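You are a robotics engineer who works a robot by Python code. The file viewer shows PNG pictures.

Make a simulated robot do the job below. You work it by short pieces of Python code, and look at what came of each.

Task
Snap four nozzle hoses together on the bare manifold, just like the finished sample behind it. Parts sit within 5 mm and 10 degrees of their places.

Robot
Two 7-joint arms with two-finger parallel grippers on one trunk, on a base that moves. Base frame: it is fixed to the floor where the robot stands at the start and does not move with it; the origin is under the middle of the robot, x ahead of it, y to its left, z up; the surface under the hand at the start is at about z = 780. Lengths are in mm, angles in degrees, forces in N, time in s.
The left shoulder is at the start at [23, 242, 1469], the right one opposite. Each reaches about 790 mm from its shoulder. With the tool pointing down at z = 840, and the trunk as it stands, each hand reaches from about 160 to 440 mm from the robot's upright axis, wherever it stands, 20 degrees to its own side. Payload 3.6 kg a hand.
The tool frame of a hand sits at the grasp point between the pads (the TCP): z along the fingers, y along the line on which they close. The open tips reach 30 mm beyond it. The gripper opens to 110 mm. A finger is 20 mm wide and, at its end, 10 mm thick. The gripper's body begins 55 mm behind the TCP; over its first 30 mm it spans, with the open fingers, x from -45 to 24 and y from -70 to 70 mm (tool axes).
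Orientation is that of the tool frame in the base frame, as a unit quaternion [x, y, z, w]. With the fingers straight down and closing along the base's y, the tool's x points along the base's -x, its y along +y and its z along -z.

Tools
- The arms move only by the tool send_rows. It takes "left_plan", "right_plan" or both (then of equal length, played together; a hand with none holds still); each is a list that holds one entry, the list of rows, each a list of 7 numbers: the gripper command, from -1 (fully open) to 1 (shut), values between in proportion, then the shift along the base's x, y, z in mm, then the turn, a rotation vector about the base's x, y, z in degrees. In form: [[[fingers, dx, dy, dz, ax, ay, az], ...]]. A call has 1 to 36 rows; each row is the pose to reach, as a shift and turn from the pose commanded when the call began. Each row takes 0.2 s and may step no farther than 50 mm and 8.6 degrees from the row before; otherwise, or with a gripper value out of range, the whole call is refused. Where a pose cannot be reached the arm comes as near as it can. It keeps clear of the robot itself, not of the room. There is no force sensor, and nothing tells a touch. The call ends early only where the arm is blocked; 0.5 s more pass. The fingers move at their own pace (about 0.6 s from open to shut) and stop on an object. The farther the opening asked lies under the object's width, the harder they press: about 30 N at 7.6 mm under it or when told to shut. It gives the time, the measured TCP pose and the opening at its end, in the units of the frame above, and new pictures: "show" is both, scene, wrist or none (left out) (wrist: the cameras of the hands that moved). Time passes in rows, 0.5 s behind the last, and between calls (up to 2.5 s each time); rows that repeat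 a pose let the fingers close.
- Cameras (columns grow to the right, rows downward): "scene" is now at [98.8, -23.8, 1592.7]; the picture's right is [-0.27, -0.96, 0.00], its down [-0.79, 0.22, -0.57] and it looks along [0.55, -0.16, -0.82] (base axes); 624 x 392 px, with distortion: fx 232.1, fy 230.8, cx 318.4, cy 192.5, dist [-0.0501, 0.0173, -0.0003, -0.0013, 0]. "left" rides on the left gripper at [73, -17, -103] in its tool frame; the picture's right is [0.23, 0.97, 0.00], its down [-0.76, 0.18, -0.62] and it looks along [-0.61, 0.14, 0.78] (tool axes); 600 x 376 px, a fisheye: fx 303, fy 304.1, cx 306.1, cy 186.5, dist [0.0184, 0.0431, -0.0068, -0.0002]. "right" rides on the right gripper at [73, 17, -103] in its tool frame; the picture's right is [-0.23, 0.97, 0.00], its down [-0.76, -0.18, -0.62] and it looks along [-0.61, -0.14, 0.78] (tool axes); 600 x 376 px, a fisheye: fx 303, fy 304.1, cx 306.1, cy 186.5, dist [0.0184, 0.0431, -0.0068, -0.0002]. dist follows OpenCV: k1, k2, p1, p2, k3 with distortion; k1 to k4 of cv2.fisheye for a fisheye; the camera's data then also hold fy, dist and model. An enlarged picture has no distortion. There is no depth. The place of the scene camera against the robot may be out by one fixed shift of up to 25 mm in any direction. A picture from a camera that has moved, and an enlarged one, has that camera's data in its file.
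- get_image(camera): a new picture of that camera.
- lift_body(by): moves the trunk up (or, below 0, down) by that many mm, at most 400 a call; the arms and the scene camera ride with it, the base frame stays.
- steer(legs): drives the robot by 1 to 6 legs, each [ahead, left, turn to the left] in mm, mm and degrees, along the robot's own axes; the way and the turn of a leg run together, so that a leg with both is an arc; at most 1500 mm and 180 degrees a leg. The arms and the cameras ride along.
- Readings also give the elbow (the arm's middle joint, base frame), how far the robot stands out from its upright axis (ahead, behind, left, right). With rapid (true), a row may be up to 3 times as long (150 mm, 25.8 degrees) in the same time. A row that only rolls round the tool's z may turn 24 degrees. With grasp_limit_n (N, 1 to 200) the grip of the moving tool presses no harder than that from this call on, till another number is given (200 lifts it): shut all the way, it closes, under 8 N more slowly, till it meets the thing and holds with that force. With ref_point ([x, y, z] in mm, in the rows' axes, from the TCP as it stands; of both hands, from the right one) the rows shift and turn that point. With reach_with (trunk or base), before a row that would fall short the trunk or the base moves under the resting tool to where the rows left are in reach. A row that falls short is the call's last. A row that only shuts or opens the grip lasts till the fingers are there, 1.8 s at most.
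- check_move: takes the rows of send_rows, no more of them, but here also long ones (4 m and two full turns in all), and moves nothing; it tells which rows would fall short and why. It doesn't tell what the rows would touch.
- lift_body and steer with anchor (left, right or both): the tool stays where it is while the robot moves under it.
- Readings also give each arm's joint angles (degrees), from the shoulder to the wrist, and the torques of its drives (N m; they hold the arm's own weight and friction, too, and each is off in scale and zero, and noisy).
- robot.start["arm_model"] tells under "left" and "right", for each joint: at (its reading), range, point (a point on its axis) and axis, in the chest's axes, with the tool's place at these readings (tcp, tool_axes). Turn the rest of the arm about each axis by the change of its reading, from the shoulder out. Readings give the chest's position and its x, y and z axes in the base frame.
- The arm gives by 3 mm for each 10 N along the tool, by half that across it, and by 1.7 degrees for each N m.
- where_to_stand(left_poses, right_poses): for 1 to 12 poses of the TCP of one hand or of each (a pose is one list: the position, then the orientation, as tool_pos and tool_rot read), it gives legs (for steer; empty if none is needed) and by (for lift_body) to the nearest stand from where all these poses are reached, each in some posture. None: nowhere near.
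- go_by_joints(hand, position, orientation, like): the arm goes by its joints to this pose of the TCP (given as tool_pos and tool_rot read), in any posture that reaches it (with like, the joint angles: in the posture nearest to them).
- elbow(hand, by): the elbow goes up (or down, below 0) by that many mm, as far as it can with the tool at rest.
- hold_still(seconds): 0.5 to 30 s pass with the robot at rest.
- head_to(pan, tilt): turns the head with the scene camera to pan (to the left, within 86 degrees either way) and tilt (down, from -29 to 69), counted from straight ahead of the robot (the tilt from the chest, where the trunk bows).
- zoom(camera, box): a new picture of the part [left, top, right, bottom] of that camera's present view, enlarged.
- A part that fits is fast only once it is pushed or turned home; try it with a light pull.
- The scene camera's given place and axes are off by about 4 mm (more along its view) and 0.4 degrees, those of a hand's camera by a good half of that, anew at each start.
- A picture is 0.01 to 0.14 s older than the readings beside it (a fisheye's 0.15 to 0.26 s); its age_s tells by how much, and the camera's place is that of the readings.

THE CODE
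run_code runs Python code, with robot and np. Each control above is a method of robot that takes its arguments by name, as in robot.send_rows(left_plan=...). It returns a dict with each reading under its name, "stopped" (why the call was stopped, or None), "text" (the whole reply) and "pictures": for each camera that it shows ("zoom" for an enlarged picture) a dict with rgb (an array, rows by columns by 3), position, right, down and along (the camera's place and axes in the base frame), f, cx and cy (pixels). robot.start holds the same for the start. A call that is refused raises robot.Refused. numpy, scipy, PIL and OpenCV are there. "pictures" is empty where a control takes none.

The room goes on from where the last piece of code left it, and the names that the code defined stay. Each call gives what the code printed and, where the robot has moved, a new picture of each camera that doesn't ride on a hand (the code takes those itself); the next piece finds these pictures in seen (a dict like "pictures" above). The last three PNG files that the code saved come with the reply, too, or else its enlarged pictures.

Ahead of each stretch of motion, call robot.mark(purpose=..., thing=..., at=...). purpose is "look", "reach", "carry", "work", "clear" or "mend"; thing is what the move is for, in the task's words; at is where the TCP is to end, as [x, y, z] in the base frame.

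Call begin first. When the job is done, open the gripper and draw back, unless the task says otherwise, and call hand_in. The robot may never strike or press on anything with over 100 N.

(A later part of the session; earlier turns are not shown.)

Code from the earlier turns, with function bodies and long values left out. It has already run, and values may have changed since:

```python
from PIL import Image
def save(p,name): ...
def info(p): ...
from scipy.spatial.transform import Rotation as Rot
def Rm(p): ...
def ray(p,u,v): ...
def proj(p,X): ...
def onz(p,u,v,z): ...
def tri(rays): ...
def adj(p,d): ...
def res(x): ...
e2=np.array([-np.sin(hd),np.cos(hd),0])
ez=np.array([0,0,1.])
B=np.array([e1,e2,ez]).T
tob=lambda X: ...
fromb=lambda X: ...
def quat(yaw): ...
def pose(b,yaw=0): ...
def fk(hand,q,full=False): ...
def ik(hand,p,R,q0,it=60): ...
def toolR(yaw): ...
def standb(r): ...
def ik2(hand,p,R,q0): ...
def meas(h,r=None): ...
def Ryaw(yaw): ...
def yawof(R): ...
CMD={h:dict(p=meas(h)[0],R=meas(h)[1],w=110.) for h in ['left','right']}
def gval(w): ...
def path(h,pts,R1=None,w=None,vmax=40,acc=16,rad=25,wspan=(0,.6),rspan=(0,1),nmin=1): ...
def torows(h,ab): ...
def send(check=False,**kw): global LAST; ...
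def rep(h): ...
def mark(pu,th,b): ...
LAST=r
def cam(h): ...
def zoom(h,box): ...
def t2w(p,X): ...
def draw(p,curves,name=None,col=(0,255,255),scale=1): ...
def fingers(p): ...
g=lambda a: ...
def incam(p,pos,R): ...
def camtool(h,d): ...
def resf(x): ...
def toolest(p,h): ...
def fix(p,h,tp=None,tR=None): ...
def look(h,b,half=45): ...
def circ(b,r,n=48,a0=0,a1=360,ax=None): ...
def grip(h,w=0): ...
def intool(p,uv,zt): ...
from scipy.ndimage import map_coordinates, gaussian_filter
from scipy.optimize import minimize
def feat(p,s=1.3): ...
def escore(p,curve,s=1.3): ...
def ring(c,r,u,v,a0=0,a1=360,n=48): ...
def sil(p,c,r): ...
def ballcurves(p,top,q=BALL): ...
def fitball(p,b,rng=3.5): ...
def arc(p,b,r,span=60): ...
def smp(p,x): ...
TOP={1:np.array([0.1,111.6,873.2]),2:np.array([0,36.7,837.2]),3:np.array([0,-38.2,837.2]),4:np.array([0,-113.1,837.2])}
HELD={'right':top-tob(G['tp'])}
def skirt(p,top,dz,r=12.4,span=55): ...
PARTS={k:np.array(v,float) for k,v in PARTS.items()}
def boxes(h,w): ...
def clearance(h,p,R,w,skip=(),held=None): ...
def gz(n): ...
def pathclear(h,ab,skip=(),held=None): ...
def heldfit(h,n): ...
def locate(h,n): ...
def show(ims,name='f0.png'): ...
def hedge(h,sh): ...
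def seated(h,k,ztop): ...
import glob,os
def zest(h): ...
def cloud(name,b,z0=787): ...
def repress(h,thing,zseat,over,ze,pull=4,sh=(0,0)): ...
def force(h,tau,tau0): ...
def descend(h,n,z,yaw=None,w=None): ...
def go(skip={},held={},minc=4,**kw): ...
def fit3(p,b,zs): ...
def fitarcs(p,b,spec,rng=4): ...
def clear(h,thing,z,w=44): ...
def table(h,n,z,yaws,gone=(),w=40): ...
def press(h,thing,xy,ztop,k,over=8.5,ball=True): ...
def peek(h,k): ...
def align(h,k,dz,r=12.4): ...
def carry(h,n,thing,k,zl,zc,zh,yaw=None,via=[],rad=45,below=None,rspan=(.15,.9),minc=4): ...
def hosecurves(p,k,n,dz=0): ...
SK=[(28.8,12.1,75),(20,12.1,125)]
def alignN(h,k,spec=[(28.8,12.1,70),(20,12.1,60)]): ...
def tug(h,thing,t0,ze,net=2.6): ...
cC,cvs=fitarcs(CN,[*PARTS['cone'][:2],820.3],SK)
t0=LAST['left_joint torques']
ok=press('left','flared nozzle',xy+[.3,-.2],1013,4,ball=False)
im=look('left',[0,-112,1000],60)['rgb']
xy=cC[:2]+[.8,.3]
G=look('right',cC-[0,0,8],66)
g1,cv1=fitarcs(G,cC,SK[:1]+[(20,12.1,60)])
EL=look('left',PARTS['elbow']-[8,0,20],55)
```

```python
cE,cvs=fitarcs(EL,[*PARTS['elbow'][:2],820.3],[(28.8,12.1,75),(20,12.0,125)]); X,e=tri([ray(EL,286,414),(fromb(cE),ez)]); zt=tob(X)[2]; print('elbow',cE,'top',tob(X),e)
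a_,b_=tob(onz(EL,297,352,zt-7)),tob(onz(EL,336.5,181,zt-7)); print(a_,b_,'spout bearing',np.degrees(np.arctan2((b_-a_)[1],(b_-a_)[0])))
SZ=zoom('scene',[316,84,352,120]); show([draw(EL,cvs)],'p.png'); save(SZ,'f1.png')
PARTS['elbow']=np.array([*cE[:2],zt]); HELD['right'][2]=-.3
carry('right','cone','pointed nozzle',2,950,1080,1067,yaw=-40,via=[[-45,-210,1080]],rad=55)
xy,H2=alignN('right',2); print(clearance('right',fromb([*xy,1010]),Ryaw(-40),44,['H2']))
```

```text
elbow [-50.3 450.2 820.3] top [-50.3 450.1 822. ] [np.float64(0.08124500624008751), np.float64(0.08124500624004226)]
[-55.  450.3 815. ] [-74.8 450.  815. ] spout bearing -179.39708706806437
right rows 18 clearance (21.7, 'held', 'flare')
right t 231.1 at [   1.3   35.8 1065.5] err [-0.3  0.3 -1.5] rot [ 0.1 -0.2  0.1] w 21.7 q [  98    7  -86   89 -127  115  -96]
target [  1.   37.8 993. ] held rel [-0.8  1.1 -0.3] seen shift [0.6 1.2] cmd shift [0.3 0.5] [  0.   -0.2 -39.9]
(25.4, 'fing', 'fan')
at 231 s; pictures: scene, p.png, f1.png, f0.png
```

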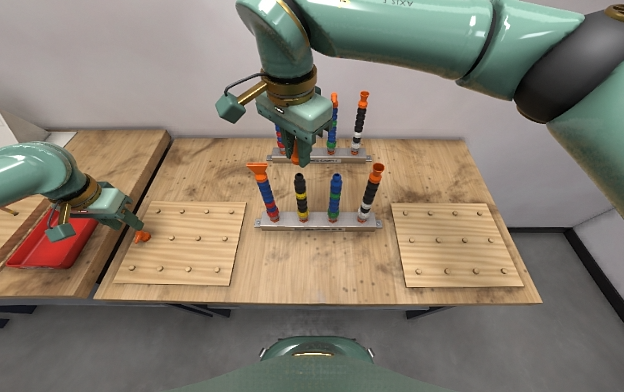

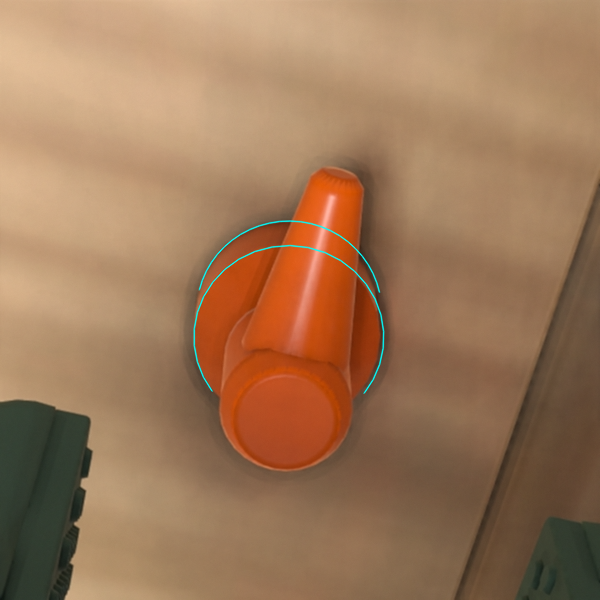

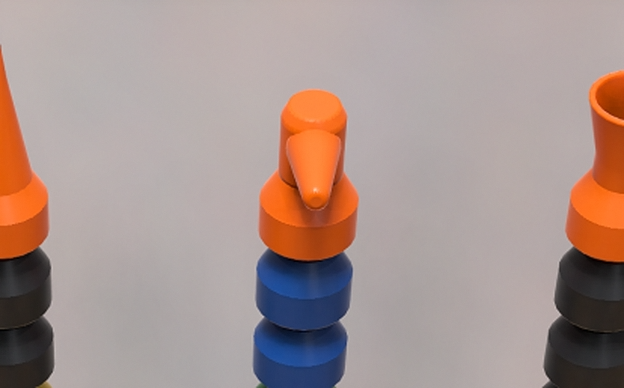

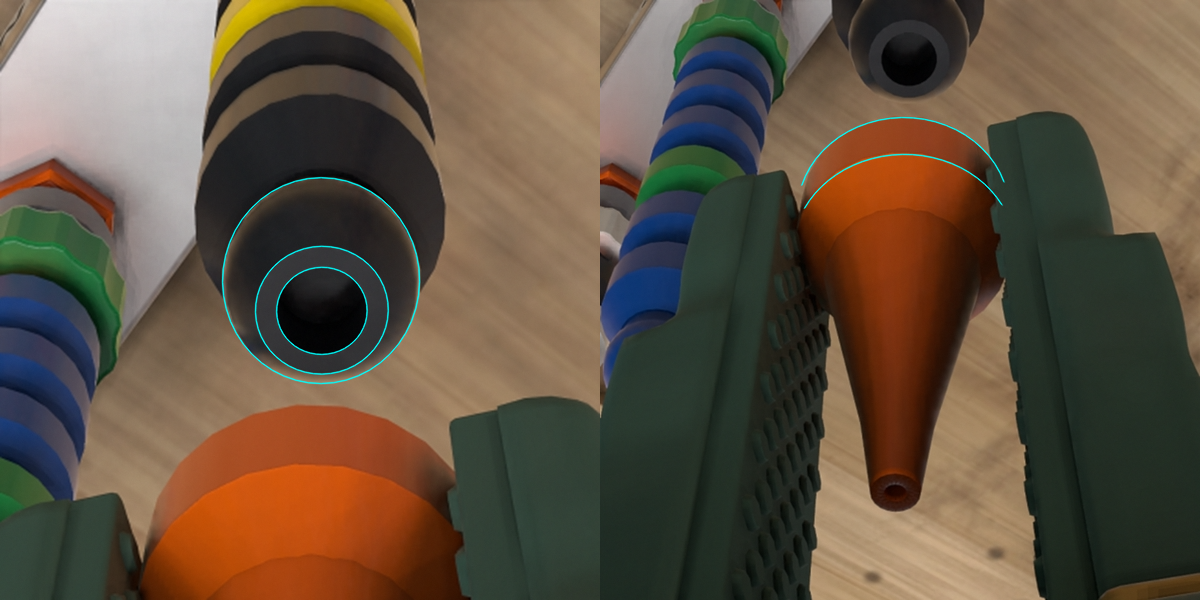

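```python
t0=LAST['right_joint torques']
ok=press('right','pointed nozzle',xy+[.1,.3],1013,2,ball=False)
if ok: print(tug('right','pointed nozzle',t0,-.9))
a_,b_=tob(onz(SZ,314,103,1015)),tob(onz(SZ,316,198,1008)); print('sample spout',a_,b_,np.degrees(np.arctan2((b_-a_)[1],(b_-a_)[0])))
```

```text
right t 233.1 at [   0.5   36.2 1013.8] err [-1.5 -0.1  8.4] rot [ 0.2 -0.2  0.2] w 21.5 q [  91    7  -88   89 -132  111  -94]
pressed z 1013.5 expected 1013.3 force 29
right t 233.8 at [   2.    36.5 1013.4] err [-0.   0.3 -3.6] rot [0.  0.2 0.1] w 21.5 q [  91    7  -88   89 -131  111  -94]
pressed 1013.5 pulled 1013.8 force [ 0.6  0.6 -9.6]
True
sample spout [ 229.   -31.9 1015. ] [ 202.6  -31.9 1008. ] -179.9269486769876
at 234 s; pictures: scene, p.png, f1.png
```

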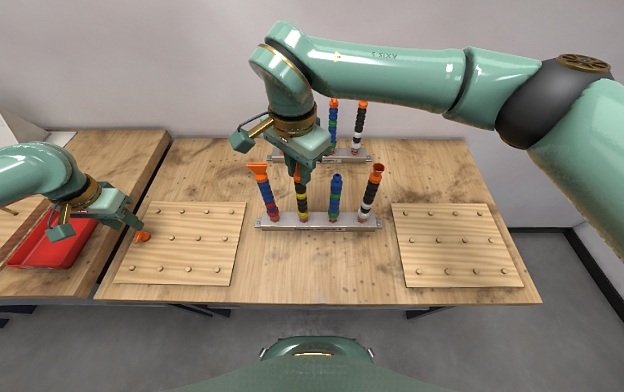

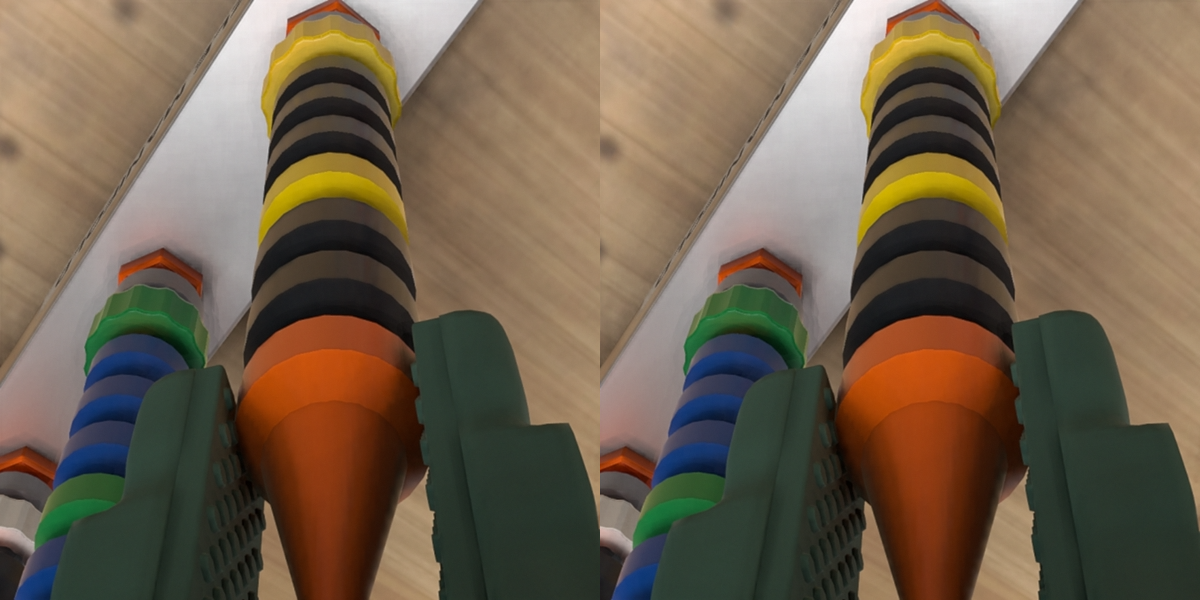

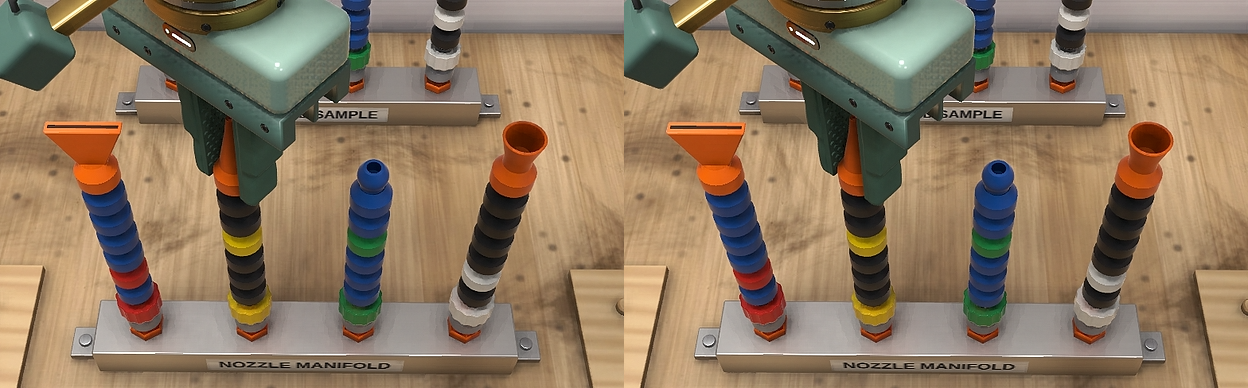

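```python
clear('right','pointed nozzle',1078); PARTS['cone']=np.array([0,37,1032])
mark('reach','bent nozzle',[*cE[:2],821]); xy=cE[:2]+[-.2,-1.0]
go(left=path('left',[[*xy,858],[*xy,820.3]],vmax=22,acc=10),right=path('right',[[-40,-120,1082],[-80,-340,1060]],Ryaw(-20),110,rad=60,wspan=(.5,1)),skip={'left':['elbow']},minc=4)
grip('left')
G=look('left',cE-[5,0,10],70); g1,cv1=fitarcs(G,cE,SK[:1]+[(20,12.1,70)]); HELD['left']=g1-tob(G['tp']); print('held',g1,HELD['left'])
show([draw(G,cv1),G['rgb']])
```

```text
right t 235.9 at [  -0.    37.1 1077.4] err [-2.   0.8 -0.6] rot [0.1 0.1 0.1] w 44.4 q [  99    7  -85   88 -127  117  -97]
left rows 5 clearance (25.1, 'fing', 'peg-50_380')
right rows 12 clearance (16.6, 'tip', 'cone')
left t 238.9 at [-49.3 451.2 821.1] err [1.1 2.  0.8] rot [-0.2  0.3 -0.3] w 43.9 q [ 31  68 -48  95  92 -85  46]
right t 238.9 at [ -80.8 -339.5 1059.3] err [-0.8  0.5 -0.7] rot [ 0.1 -0.1  0.2] w 107.4 q [ 101   79  -91  128 -124  113 -148]
left t 239.9 at [-49.2 451.1 821. ] err [1.3 1.9 0.7] rot [-0.3  0.3 -0.3] w 23.0 q [ 31  68 -48  95  92 -86  46]
held [-50.6 450.9 820.3] [-0.8 -0.  -1. ]
at 240 s; pictures: scene, f0.png
```

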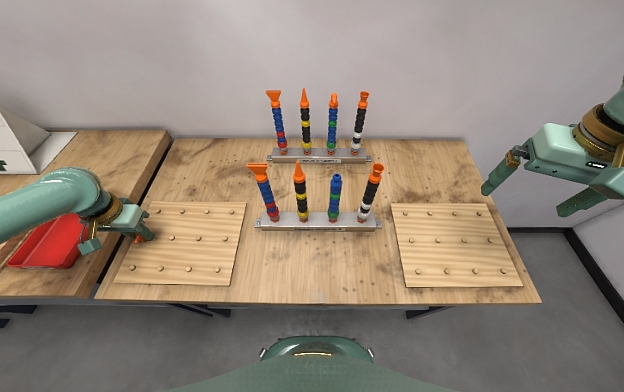

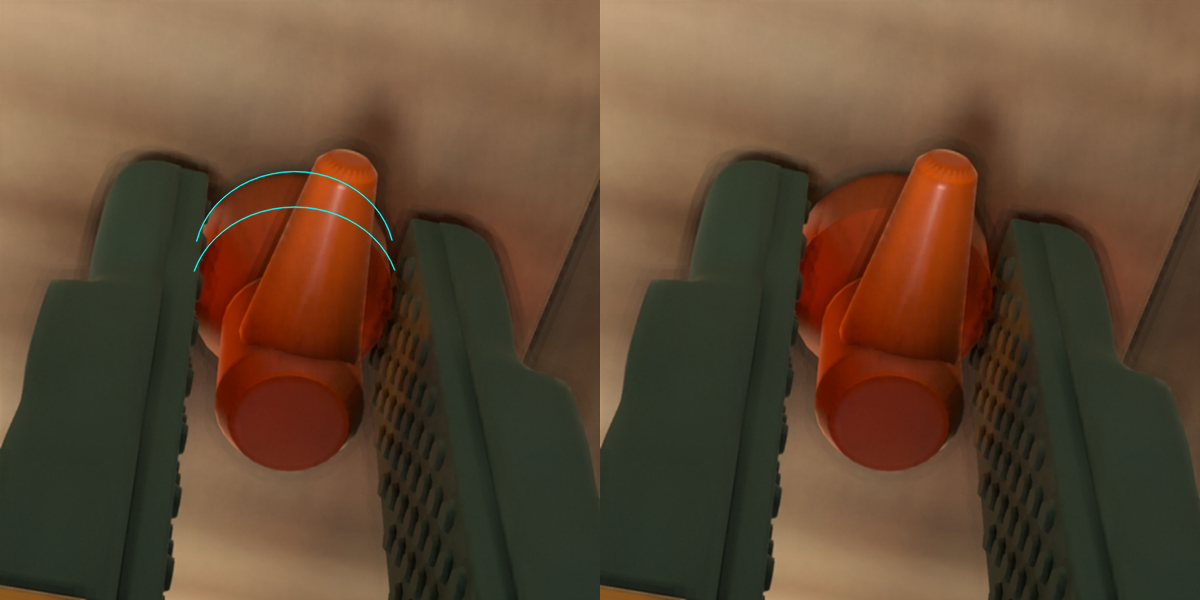

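```python
a_,b_=tob(onz(G,300,350,815)),tob(onz(G,345.5,172,815)); print('spout bearing',np.degrees(np.arctan2((b_-a_)[1],(b_-a_)[0])))
carry('left','elbow','bent nozzle',3,950,1088,1068,via=[[-20,225,1088]],rad=50)
xy,H2=alignN('left',3,[(28.8,12.1,70),(20,12.1,70)]); print(clearance('left',fromb([*xy,1010]),Ryaw(0),44,['H3']))
```

```text
spout bearing -178.58743434100444
left rows 19 clearance (22.7, 'held', 'cone')
left t 244.3 at [   0.8  -39.5 1068.8] err [-0.5 -2.   0.8] rot [ 0.   0.  -0.3] w 23.0 q [  88    3  -74   86  129 -132  129]
target [  0.1 -38.8 993. ] held rel [-0.1 -0.4 -1. ] seen shift [-0.7  1.3] cmd shift [-0.8 -0.4] [-0.1 -0.  -0.2]
(18.1, 'fing', 'flare')
at 244 s; pictures: scene, f0.png
```

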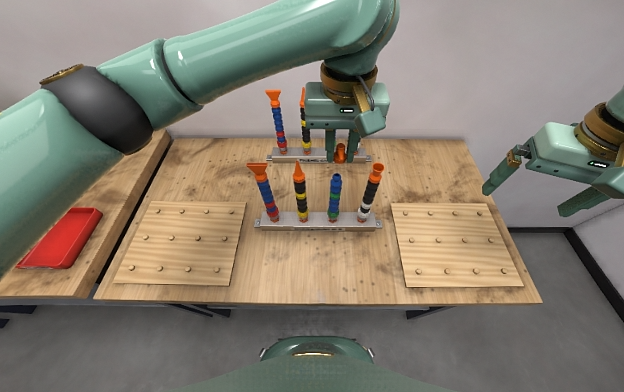

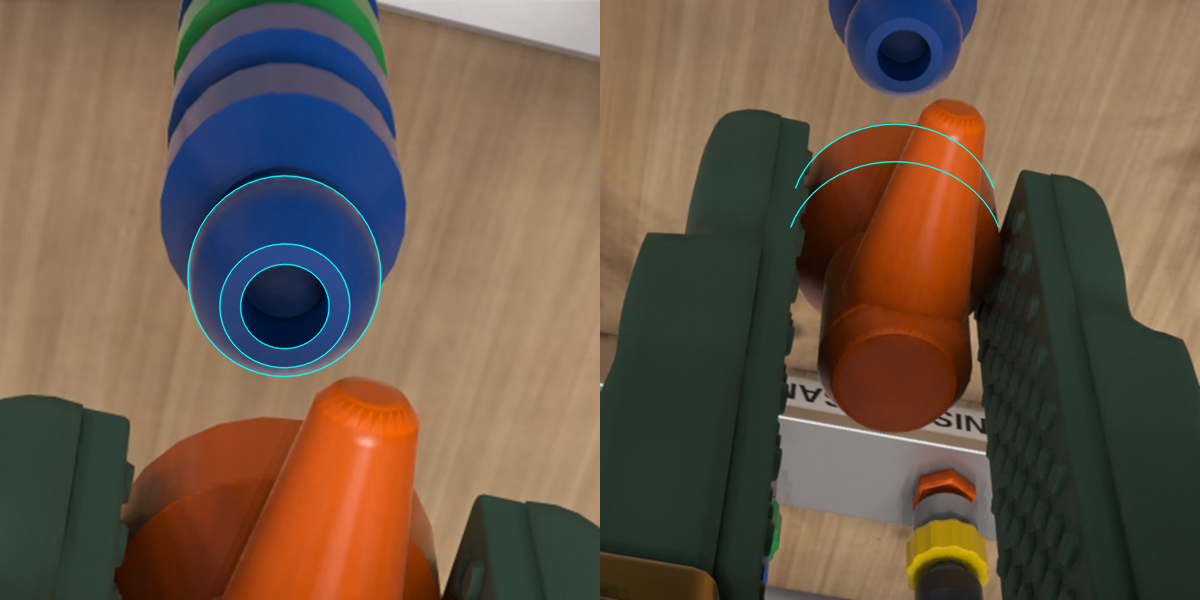

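```python
t0=LAST['left_joint torques']
ok=press('left','bent nozzle',xy+[.1,.3],1013,3,ball=False)
if ok: print(tug('left','bent nozzle',t0,0.9))
```

```text
left t 246.4 at [   1.2  -38.3 1012.4] err [ 0.6 -0.7  7.9] rot [-0.2 -0.3 -0.2] w 23.0 q [  80    3  -74   86  118 -130  125]
pressed z 1012.9 expected 1014.0 force 25
left t 247.5 at [   0.3  -35.8 1016. ] err [-0.3  1.9  1.4] rot [-0.3  0.2 -0.3] w 23.0 q [  80    3  -74   87  120 -130  126]
pressed 1012.9 pulled 1015.1 force [-0.3  2.1 -0.7]
False
at 248 s; pictures: scene, p.png, f1.png
```

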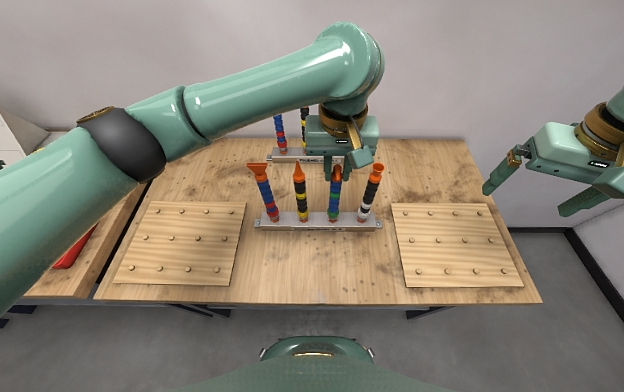

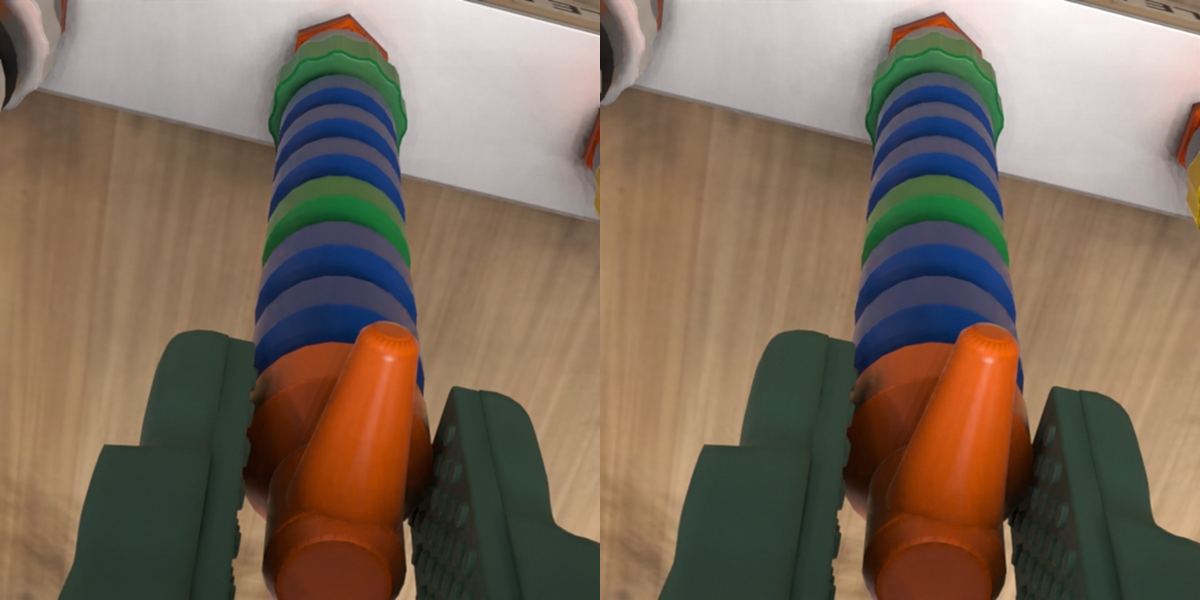

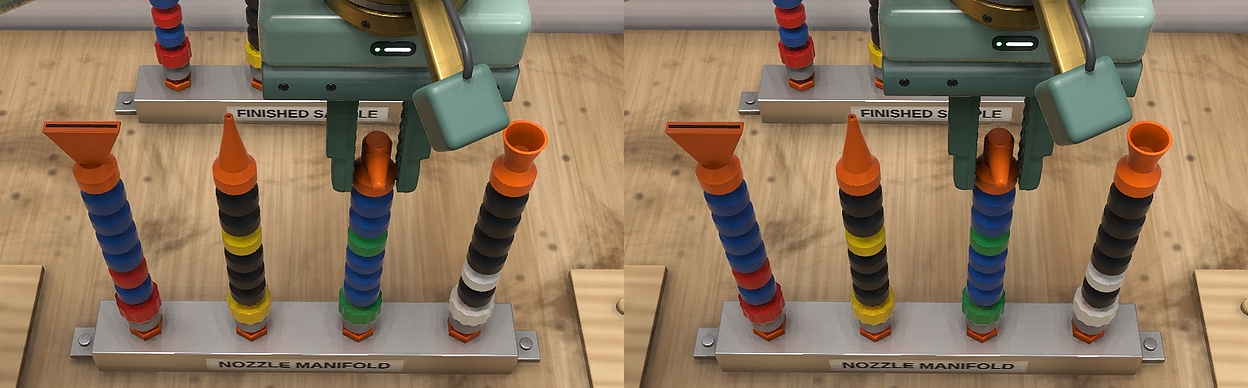

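```python
def hosecurves(p,k,n,dz=0):
    b=np.array([*TOP[k][:2],873.0+dz]); cs=[arc(p,b-[0,0,18],14,85),arc(p,b-[0,0,31.4],14,80)]
    for i in range(n): cs+=[arc(p,b+[0,0,-9.4+20*i],12.1,85),arc(p,b+[0,0,-.6+20*i],12.1,85)]
    return cs
RW=cam('right'); save(RW,'w.png')
PR=look('right',[0,-60,880],60)
show([draw(PR,hosecurves(PR,3,7)+hosecurves(PR,4,7)),PR['rgb']])
S4=zoom('scene',[285,185,385,232]); save(S4,'f1.png')
```

```text
at 248 s; pictures: w.png, f0.png, f1.png
```

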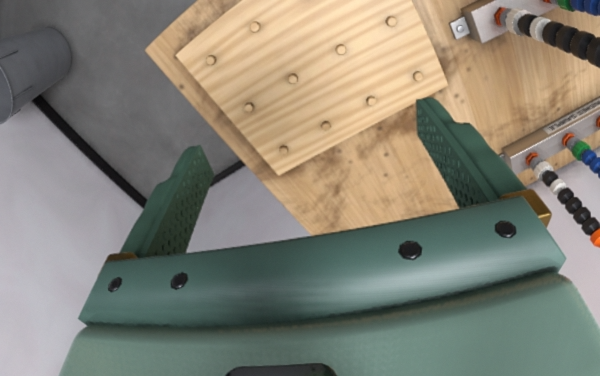

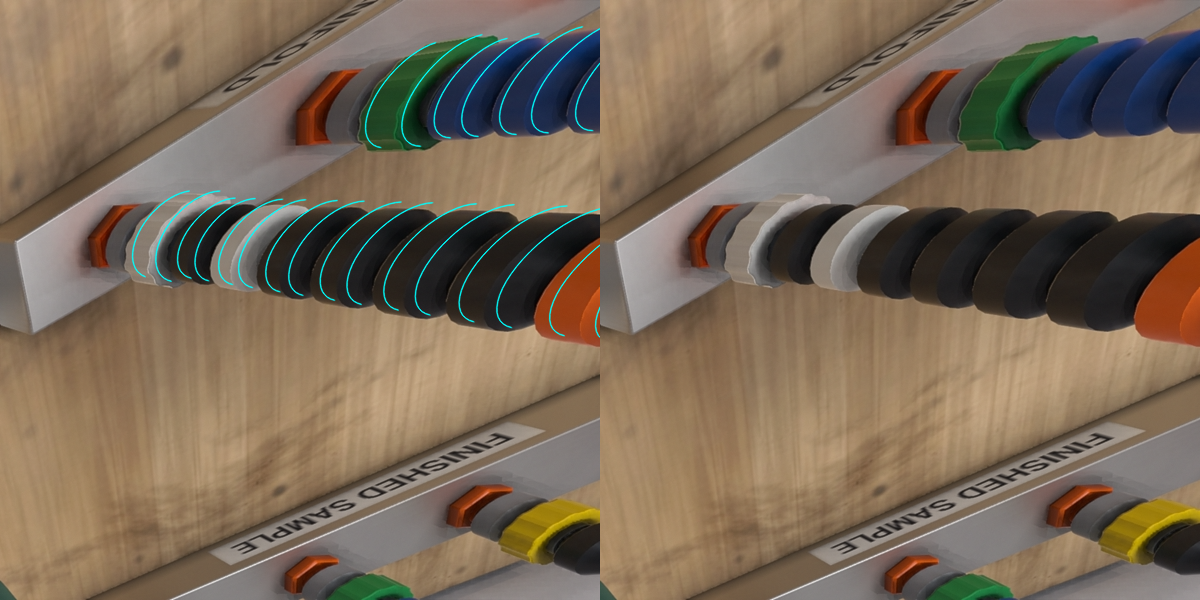

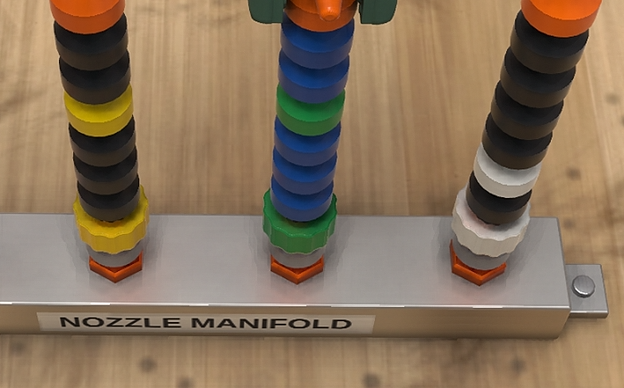

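```python
pp=np.array(Image.open('p.png')); I1=pp[:,:600].astype(np.float32); I2=pp[:,600:].astype(np.float32)
def shift(box):
    x0,y0,x1,y1=box; yy,xx=np.mgrid[y0:y1,x0:x1]; a=np.log(I1[y0:y1,x0:x1]+10); a=a-a.mean((0,1)); L2_=np.log(I2+10)
    def f(d):
        b=np.dstack([map_coordinates(L2_[...,k],[yy+d[1],xx+d[0]],order=1,mode='nearest') for k in range(3)]); return np.mean((a-(b-b.mean((0,1))))**2)
    g=min((f((x,y)),x,y) for x in range(-8,4) for y in range(-6,4)); return minimize(f,g[1:],method='Nelder-Mead',options=dict(initial_simplex=np.array(g[1:])+[[0,0],[.4,0],[0,.4]])).x
for n,b in dict(hex=(325,8,375,28),collar=(300,38,385,66),b1=(300,70,380,98),b2=(290,100,385,130),b3=(285,134,392,168),green=(280,172,398,215),b4=(275,218,402,268),b5=(265,272,410,318),noz=(290,318,420,380),finger=(150,320,240,370),h2hex=(580,110,598,170),h4=(10,5,75,100),wood=(450,230,590,380),wood2=(20,200,130,500)).items(): print(n,shift(b).round(2).tolist())
```

```text
hex [-5.68, -2.18]
collar [-4.47, -2.38]
b1 [-3.19, -2.21]
b2 [-2.56, -1.87]
b3 [-2.02, -1.39]
green [-1.31, -0.91]
b4 [-0.68, -0.36]
b5 [-0.39, 0.09]
noz [0.18, 0.75]
finger [0.06, 0.04]
h2hex [-7.26, -2.66]
h4 [-3.91, -3.68]
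wood [-5.7, -1.66]
wood2 [-0.35, 0.15]
at 248 s; pictures: none, as the robot has not moved
```

```python
fs=sorted(glob.glob('pics/*zoom.png'),key=os.path.getmtime)[-8:]; print([(f,Image.open(f).size) for f in fs])
sc=[f for f in fs if Image.open(f).size==(624,388)]
I1=np.array(Image.open(sc[-3]).convert('RGB')).astype(np.float32); I2=np.array(Image.open(sc[-2]).convert('RGB')).astype(np.float32)
for n,b in dict(label=(205,355,395,375),hex2=(232,328,270,343),hex3=(342,330,378,343),hex4=(445,328,480,343),col2=(226,295,274,322),col3=(337,295,384,322),col4=(448,295,496,322),b1=(342,272,384,292),green=(344,232,388,256),yel=(220,230,264,256),b5=(350,198,392,220),noz=(360,130,392,195),cone=(212,112,258,195),finger=(328,120,355,195)).items(): print(n,shift(b).round(2).tolist())
```

```text
[('pics/355_zoom.png', (600, 600)), ('pics/387_zoom.png', (600, 600)), ('pics/386_zoom.png', (600, 600)), ('pics/124_zoom.png', (600, 600)), ('pics/178_zoom.png', (600, 600)), ('pics/341_zoom.png', (600, 600)), ('pics/432_zoom.png', (600, 600)), ('pics/149_zoom.png', (600, 600))]
Traceback (most recent call last):
  File "code93", line 4, in <module>
    I1=np.array(Image.open(sc[-3]).convert('RGB')).astype(np.float32); I2=np.array(Image.open(sc[-2]).convert('RGB')).astype(np.float32)
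                           ~~^^^^
IndexError: list index out of range
at 248 s; pictures: none, as the robot has not moved
```

```python
fs=sorted(glob.glob('pics/*zoom.png'),key=lambda f:int(os.path.basename(f).split('_')[0]))[-8:]; print([(f,Image.open(f).size) for f in fs])
sc=[f for f in fs if Image.open(f).size==(624,388)]
I1=np.array(Image.open(sc[-3]).convert('RGB')).astype(np.float32); I2=np.array(Image.open(sc[-2]).convert('RGB')).astype(np.float32)
for n,b in dict(label=(205,355,395,375),hex2=(232,328,270,343),hex3=(342,330,378,343),hex4=(445,328,480,343),col2=(226,295,274,322),col3=(337,295,384,322),col4=(448,295,496,322),b1=(342,272,384,292),green=(344,232,388,256),yel=(220,230,264,256),b5=(350,198,392,220),noz=(360,130,392,195),cone=(212,112,258,195),finger=(328,120,355,195)).items(): print(n,shift(b).round(2).tolist())
```

```text
[('pics/449_zoom.png', (600, 600)), ('pics/452_zoom.png', (600, 600)), ('pics/453_zoom.png', (600, 600)), ('pics/454_zoom.png', (624, 388)), ('pics/456_zoom.png', (600, 600)), ('pics/457_zoom.png', (624, 388)), ('pics/460_zoom.png', (600, 600)), ('pics/461_zoom.png', (624, 388))]
label [-0.15, 0.74]
hex2 [-0.34, 0.74]
hex3 [-0.13, 0.58]
hex4 [0.19, 0.76]
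col2 [-0.36, 0.72]
col3 [-0.7, -0.29]
col4 [0.16, 0.69]
b1 [-0.96, -0.5]
green [-1.52, -1.05]
yel [-0.45, 0.82]
b5 [-1.88, -1.65]
noz [-1.83, -2.79]
cone [-0.48, 0.37]
finger [-2.09, -2.35]
at 248 s; pictures: none, as the robot has not moved
```

```python
c=CMD['left']; xy=tob(c['p'])[:2]+[0,-.5]; mark('mend','green valve on hose 3',[*xy,1013.3]); zc=1013.3-1.1
send(left=[(fromb([*xy,zc+dz]),c['R'],0) for dz in (6,9,9,4,-1,-6,-11,-11,-11)])
print(force('left',LAST['left_joint torques'],np.array(t0)),zest('left'))
print(tug('left','hose 3',t0,1.1,2.8))
```

```text
left t 249.4 at [  -0.4  -38.3 1010.6] err [-1.  -0.1  9.4] rot [-0.3 -0.3 -0.2] w 23.0 q [  79    3  -74   87  118 -130  126]
[ 1.7  0.6 16.9] 1010.6394454630353
left t 250.2 at [   1.8  -37.2 1013.8] err [1.2 0.9 1.5] rot [-0.1  0.1 -0.3] w 23.0 q [  80    3  -74   87  119 -130  126]
pressed 1010.6 pulled 1013.9 force [ 1.4  0.3 -1.5]
False
at 250 s; pictures: scene, p.png, f1.png
```

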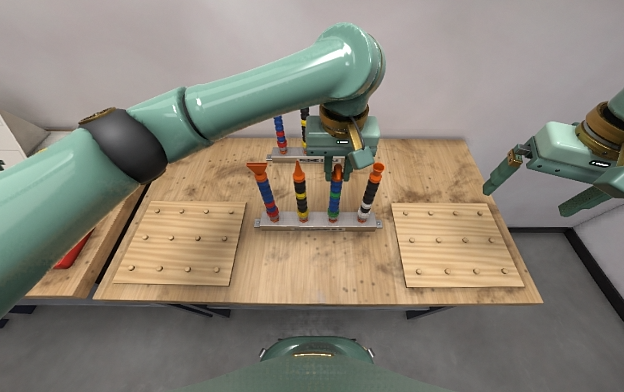

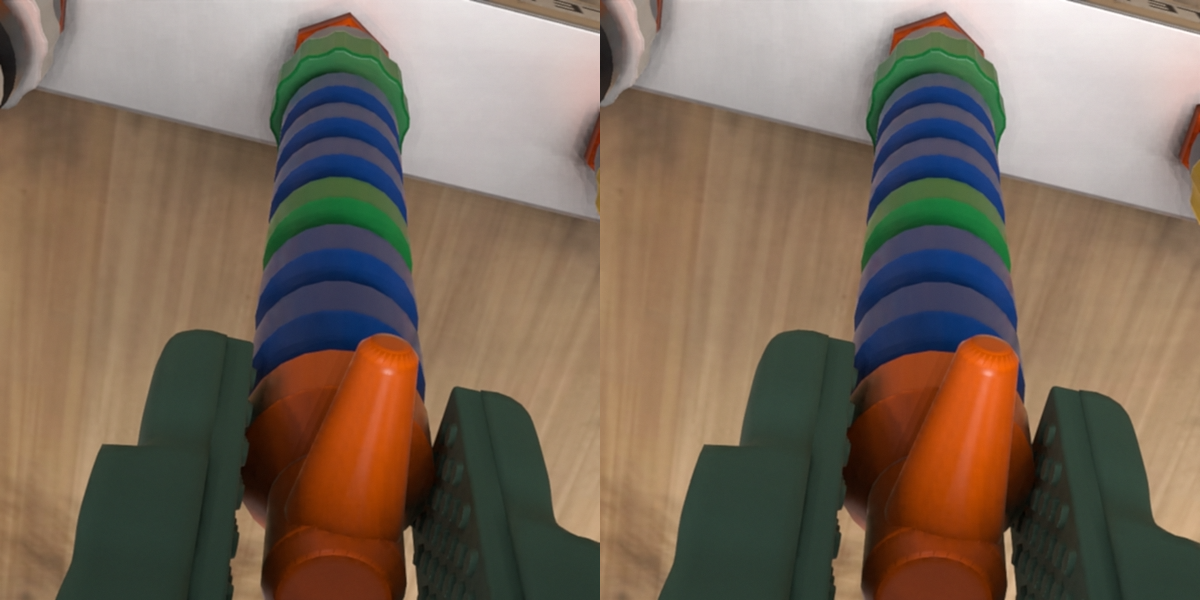

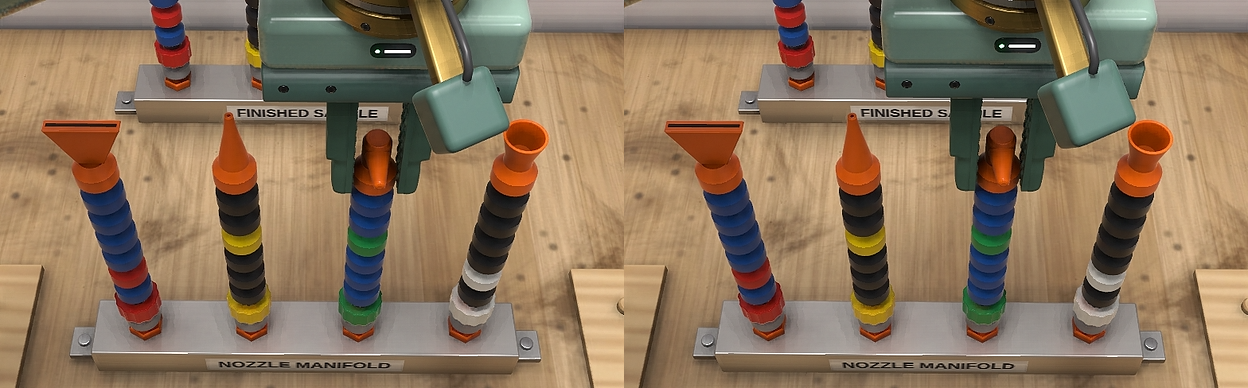

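```python
AL=36
def Rside(al=AL,yaw=0): return Rot.from_rotvec(-e2*np.radians(90-al))*Ryaw(0) if yaw==0 else Rot.from_euler('z',yaw,degrees=True)*Rside(al)
zt_=Rside().apply([0,0,1])@B; xt_=Rside().apply([1,0,0])@B; print(zt_,xt_)
cc=np.array([0.2,-37.6,848.3]); gp=cc-18*zt_; pre=gp+np.array([-62,0,20]); print(gp,pre)
for h in ('right','left'):
    q=np.array(LAST[h+'_joint angles']); Rc=np.array(LAST['chest axes']).T; pc=np.array(LAST['chest position'])
    p0,R0_=CMD[h]['p'],CMD[h]['R']; rv=(Rside()*R0_.inv()).as_rotvec()
    for t in (.25,.5,.75,1,2):
        p=p0+(fromb(pre)-p0)*t if t<=1 else fromb(gp); R=Rot.from_rotvec(rv*min(t,1))*R0_
        q,e=ik(h,Rc.T@(p-pc),Rc.T@R.as_matrix(),q); pts=fk(h,q,True)[2]; print(h,t,q.round(),round(e,1),'elbow',tob(pc+Rc@pts[3]).round(),'wrist',tob(pc+Rc@pts[5]).round())
pr=path('right',[[-110,-150,930],list(pre),list(gp)],Rside(),50,rad=40,rspan=(0,.75)); print(len(pr),pathclear('right',pr,['H3']),send(check=True,right=pr))
```

```text
[ 0.8 -0.  -0.6] [-0.6 -0.  -0.8]
[-14.4 -37.6 858.9] [-76.4 -37.6 878.9]
right 0.25 [  95.   70.  -94.  140. -140.  101. -124.] 0.1 elbow [-245. -520. 1219.] wrist [-123. -259. 1200.]
right 0.5 [ 107.   47. -125.  142. -162.   92.  -89.] 18.7 elbow [-148. -447. 1253.] wrist [-153. -182. 1136.]
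right 0.75 [ 121.   -8. -145.  138. -162.   82.  -32.] 43.8 elbow [ -92. -175. 1330.] wrist [-212.  -82. 1084.]
right 1 [ 108.  -21. -145.  122. -162.   99.  -36.] 80.1 elbow [ -98. -109. 1260.] wrist [-225.  -17. 1017.]
right 2 [ 107.  -21. -145.  112. -162.   87.  -37.] 91.4 elbow [ -97. -109. 1253.] wrist [-189.   10. 1006.]
left 0.25 [  74.    5.  -79.   99.  101. -127.  132.] 0.0 elbow [ -92.  245. 1113.] wrist [ -63.  -38. 1164.]
left 0.5 [  69.    6.  -86.  108.   82. -127.  139.] 0.0 elbow [-106.  249. 1083.] wrist [-124.  -38. 1115.]
left 0.75 [  64.    5.  -97.  111.   64. -130.  147.] 0.0 elbow [-122.  246. 1056.] wrist [-180.  -38. 1057.]
left 1 [  59.    3. -108.  108.   47. -134.  156.] 0.0 elbow [-142.  235. 1029.] wrist [-230.  -38.  991.]
left 2 [  67.    2. -112.   98.   43. -114.  150.] 0.0 elbow [-117.  231. 1064.] wrist [-168.  -38.  971.]
13 (15.0, 'fing', 'H2') right hand would fall short: row 4, 5, 6, 7, 8, 9, 10, 11, 12, 13 (row 4: joint 4 at its end (1 is at the shoulder); short by 27.0 mm and 5.0 degrees; another posture of the arm reaches the last pose; with reach_with the robot looks for a place from which the rows are in reach)
at 250 s; pictures: scene
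```

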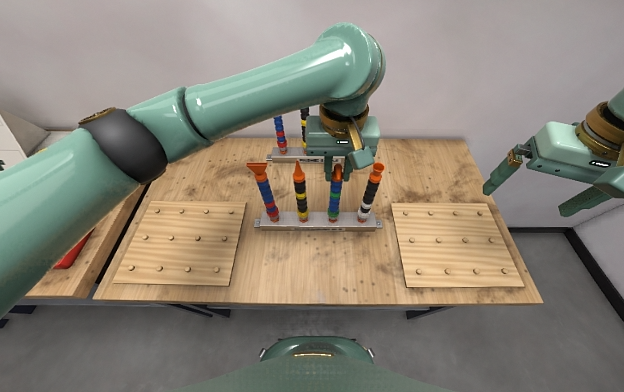

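```python
c=CMD['left']; b=tob(c['p']); p0=fromb([b[0],b[1],1008.3]); keep=dict(c)
c['p']=p0; c['w']=50; pl=path('left',[[-88,-37.6,1008],[-92,-37.6,895],[-62,-37.6,876]],Rside(),50,rad=45,vmax=32,rspan=(.15,.92)); c.update(keep)
pl=[(p0,c['R'],0),(p0,c['R'],0),(p0,c['R'],50),(p0,c['R'],50)]+pl
PARTS['elbow']=np.array([0,-37.6,1015.])
print(len(pl),pathclear('left',pl[4:]),send(check=True,left=pl))
assert pathclear('left',pl[4:])[0]>6 and send(check=True,left=pl).startswith('every')
mark('mend','green valve on hose 3',[-62,-37.6,876]); send(left=pl)
V=look('left',[0,-37.6,850],60); print(tob(V['tp'])); show([draw(V,hosecurves(V,3,3)),V['rgb']]); save(cam('left'),'w.png')
```

```text
15 (11.7, 'tip', 'H3') left hand would fall short: row 11, 12, 13, 14, 15 (row 11: the arm would meet the robot's body; short by 5.0 mm and 1.0 degrees; another posture of the arm reaches the last pose; with reach_with the robot looks for a place from which the rows are in reach)
Traceback (most recent call last):
  File "code97", line 7, in <module>
    assert pathclear('left',pl[4:])[0]>6 and send(check=True,left=pl).startswith('every')
           ^^^^^^^^^^^^^^^^^^^^^^^^^^^^^^^^^^^^^^^^^^^^^^^^^^^^^^^^^^^^^^^^^^^^^^^^^^^^^^
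AssertionError
at 250 s; pictures: scene
```

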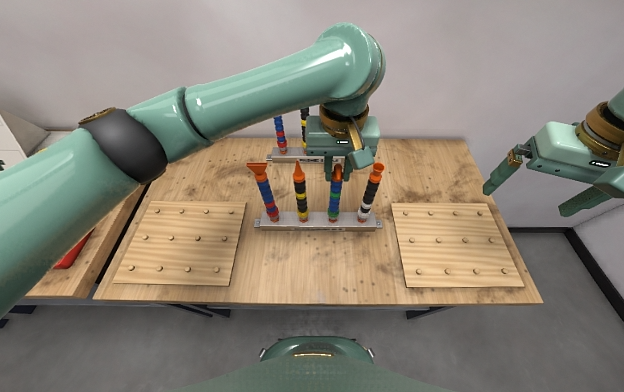

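```python
def swing(keys,w=50,y=-37.6): return [(fromb([x,y,z]),Rside(al),w) for x,z,al in keys]
K=[(-8,1012,87),(-24,1014,80),(-42,1010,72),(-52,996,64),(-54,972,56.5),(-50,944,49.5),(-45,916,43.5),(-40,892,39),(-37,878,36.5),(-36,874,36)]
pl=[(p0,c['R'],0),(p0,c['R'],0),(p0,c['R'],50),(p0,c['R'],50)]+swing(K)
fin=swing([(-25,866,36),(-14.4,858.9,36)])
print([clearance('left',p,R,w) for p,R,w in pl[4:]+fin]); print(send(check=True,left=pl+fin))
```

```text
[(12.2, 'tip', 'H3'), (13.9, 'tip', 'H3'), (21.8, 'tip', 'H3'), (26.5, 'tip', 'elbow'), (25.9, 'tip', 'elbow'), (21.5, 'tip', 'elbow'), (17.4, 'tip', 'elbow'), (14.5, 'tip', 'H3'), (13.4, 'tip', 'H3'), (13.0, 'tip', 'H3'), (12.2, 'tip', 'H3'), (12.2, 'tip', 'H3')]
every row is in reach
at 250 s; pictures: scene
```

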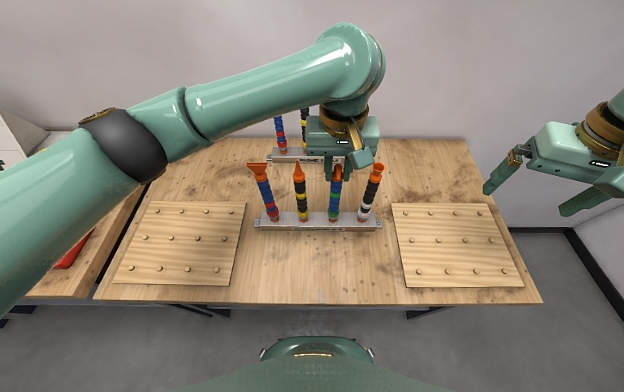

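```python
mark('mend','green valve on hose 3',[-36,-37.6,874]); send(left=pl+pl[-1:])
V=look('left',[0,-37.6,848],70); print(tob(V['tp'])); show([draw(V,hosecurves(V,3,3)),V['rgb']]); save(cam('left'),'w.png')
```

```text
left t 253.5 at [-37.4 -38.4 875.1] err [-1.4 -0.8  1.1] rot [-0.   0.  -0.1] w 49.7 q [  65    3 -109  104   45 -123  152]
[-37.4 -38.9 874.4]
at 254 s; pictures: scene, f0.png, w.png
```

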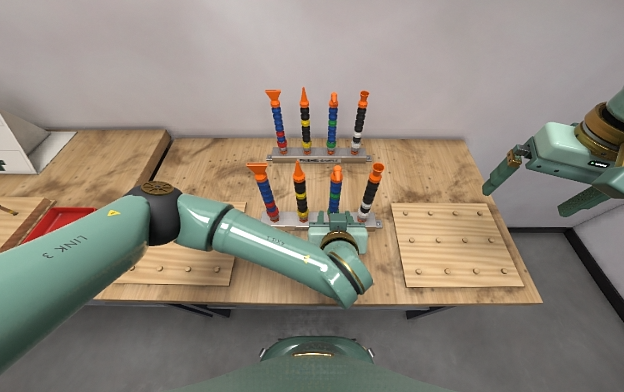

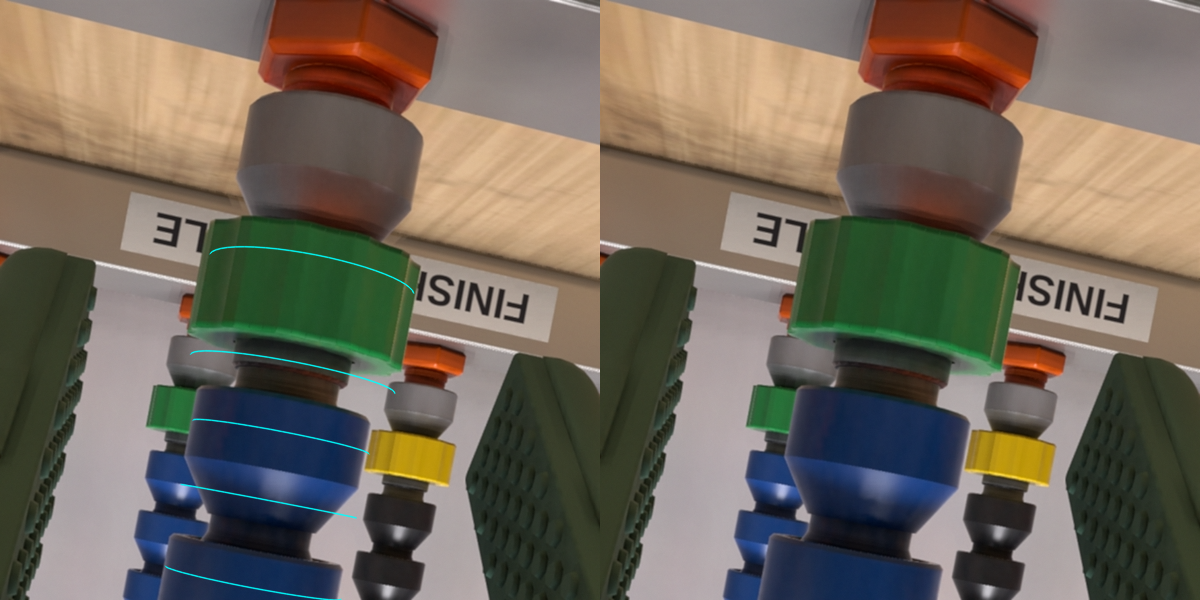

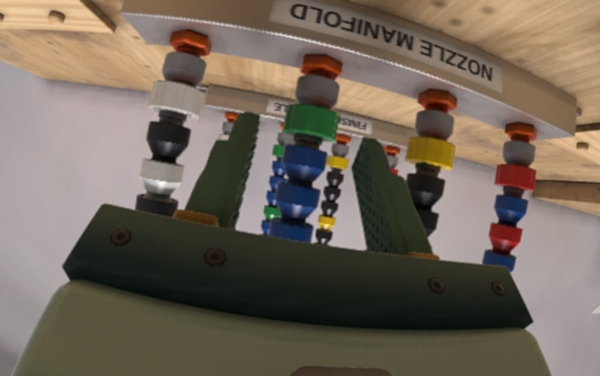

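```python
def sidefit(k):
    P=look('left',[*TOP[k][:2],842],52); out=[]
    zs=np.arange(808,880,.1)
    def peak(z0,r,y,rng=4):
        zz=np.arange(z0-rng,z0+rng,.1); s=[escore(P,arc(P,[0,y,z],r,45)) for z in zz]; return zz[np.argmax(s)]
    y=TOP[k][1]; sk=peak(824.5,11.8,y,3); c0=peak(838,14,y,3); c1=peak(851.5,14,y,3); l0=peak(859.5,11.8,y,3)
    print(k,np.array([sk,c0,c1,l0]))
    return draw(P,[arc(P,[0,y,z],r,70) for z,r in ((sk,11.8),(c0,14),(c1,14),(l0,11.8))])
ims=[sidefit(k) for k in (4,3,2,1)]; Image.fromarray(np.vstack([np.hstack(ims[:2]),np.hstack(ims[2:])])).save('f0.png')
```

```text
4 [822.  838.7 853.5 859.9]
3 [821.5 837.9 852.7 859. ]
2 [822.  838.8 853.4 859.9]
1 [822.  838.9 853.3 859.9]
at 254 s; pictures: f0.png
```

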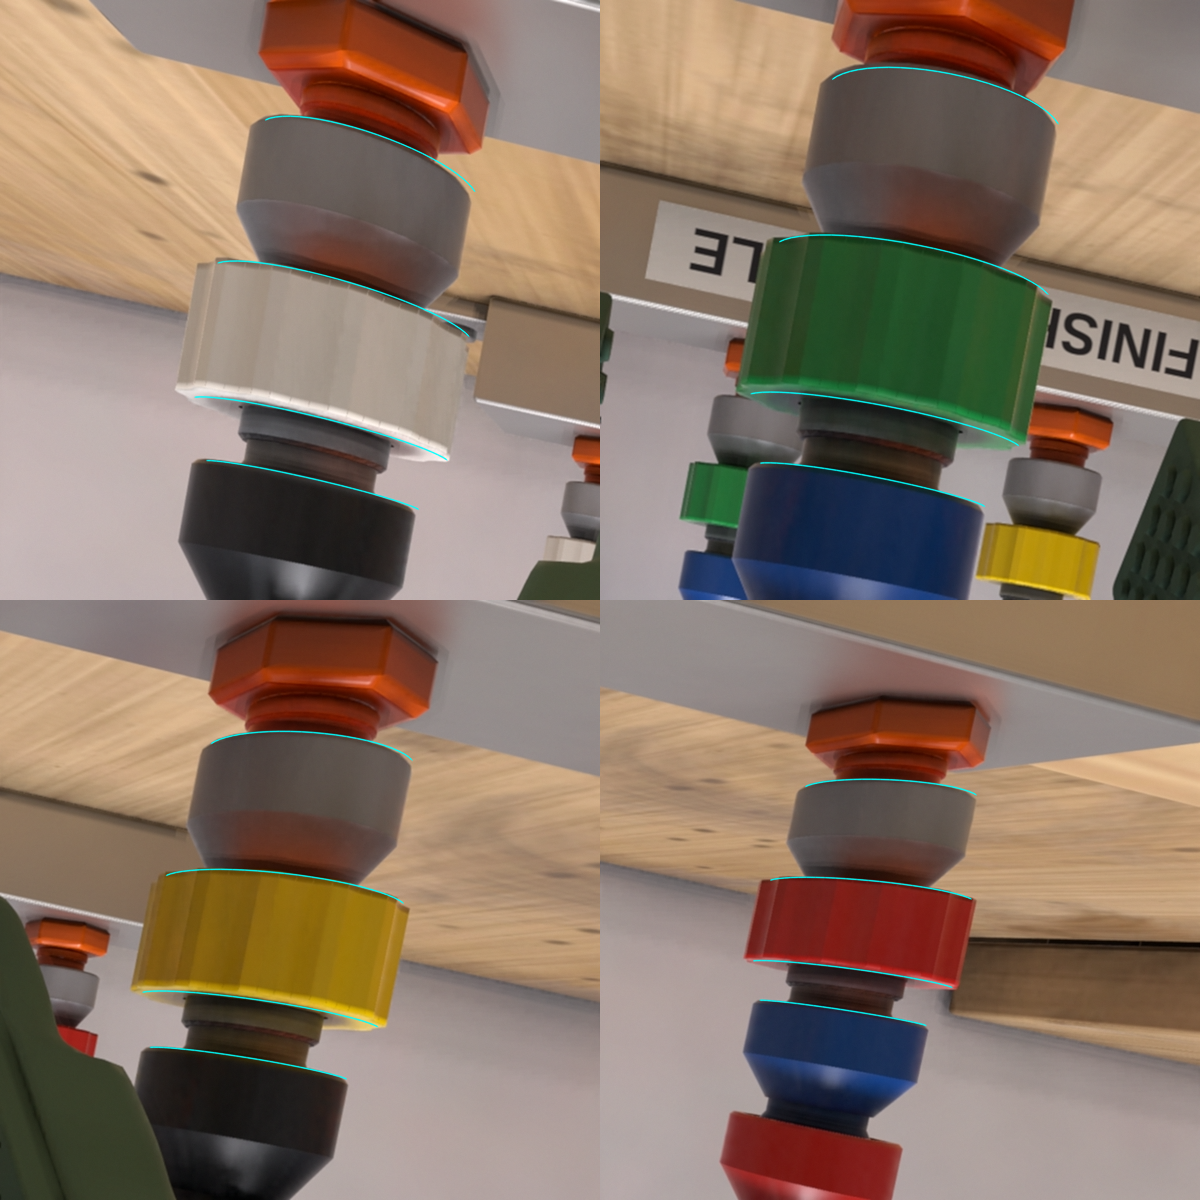

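```python
def ycentre(P,y0,z0,z1,r):
    def sc(y):
        c=fromb([0,y,(z0+z1)/2]); d=P['position']-c; d[2]=0; d/=np.linalg.norm(d); n=np.cross(ez,d)
        return sum(escore(P,np.array([fromb([0,y,z])+s*r*n for z in np.linspace(z0,z1,12)]),2.2) for s in (1,-1))
    ys=np.arange(y0-3,y0+3,.05); return ys[np.argmax([sc(y) for y in ys])]
yv=ycentre(V,-37.6,840,851,14.1); print(yv,ycentre(V,-37.6,823,830,11.8))
gp=np.array([0,yv+.6,845.3])-18*zt_+[.7,0,-.5]; print(gp)
mark('mend','green valve on hose 3',gp)
mid=(tob(CMD['left']['p'])+gp)/2
rows=[(fromb(p),Rside(),50) for p in (mid*.5+tob(CMD['left']['p'])*.5,mid*.7+gp*.3,gp*.9+mid*.1,gp)]
print([clearance('left',p,R,w) for p,R,w in rows]); send(left=rows); t0=LAST['left_joint torques']
grip('left'); t1=LAST['left_joint torques']; print(force('left',t1,np.array(t0)))
V2_=look('left',[0,-37.6,835],70); show([V2_['rgb']]); print(tob(V2_['tp']))
```

```text
-37.25000000000019 -37.80000000000016
[-13.9 -36.7 855.4]
[(12.4, 'tip', 'elbow'), (11.9, 'tip', 'elbow'), (11.6, 'tip', 'elbow'), (11.6, 'fing', 'elbow')]
left t 254.7 at [-12.9 -36.1 857.9] err [0.9 0.5 2.5] rot [-0.   0.  -0.1] w 49.7 q [  66    3 -111   98   42 -114  148]
left t 255.5 at [-13.2 -36.8 857.6] err [ 0.7 -0.1  2.2] rot [ 0.   0.3 -0.2] w 27.0 q [  66    3 -111   98   42 -114  148]
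[ 1.  -2.8 -0.6]
[-13.4 -37.4 857.4]
at 256 s; pictures: scene, f0.png
```

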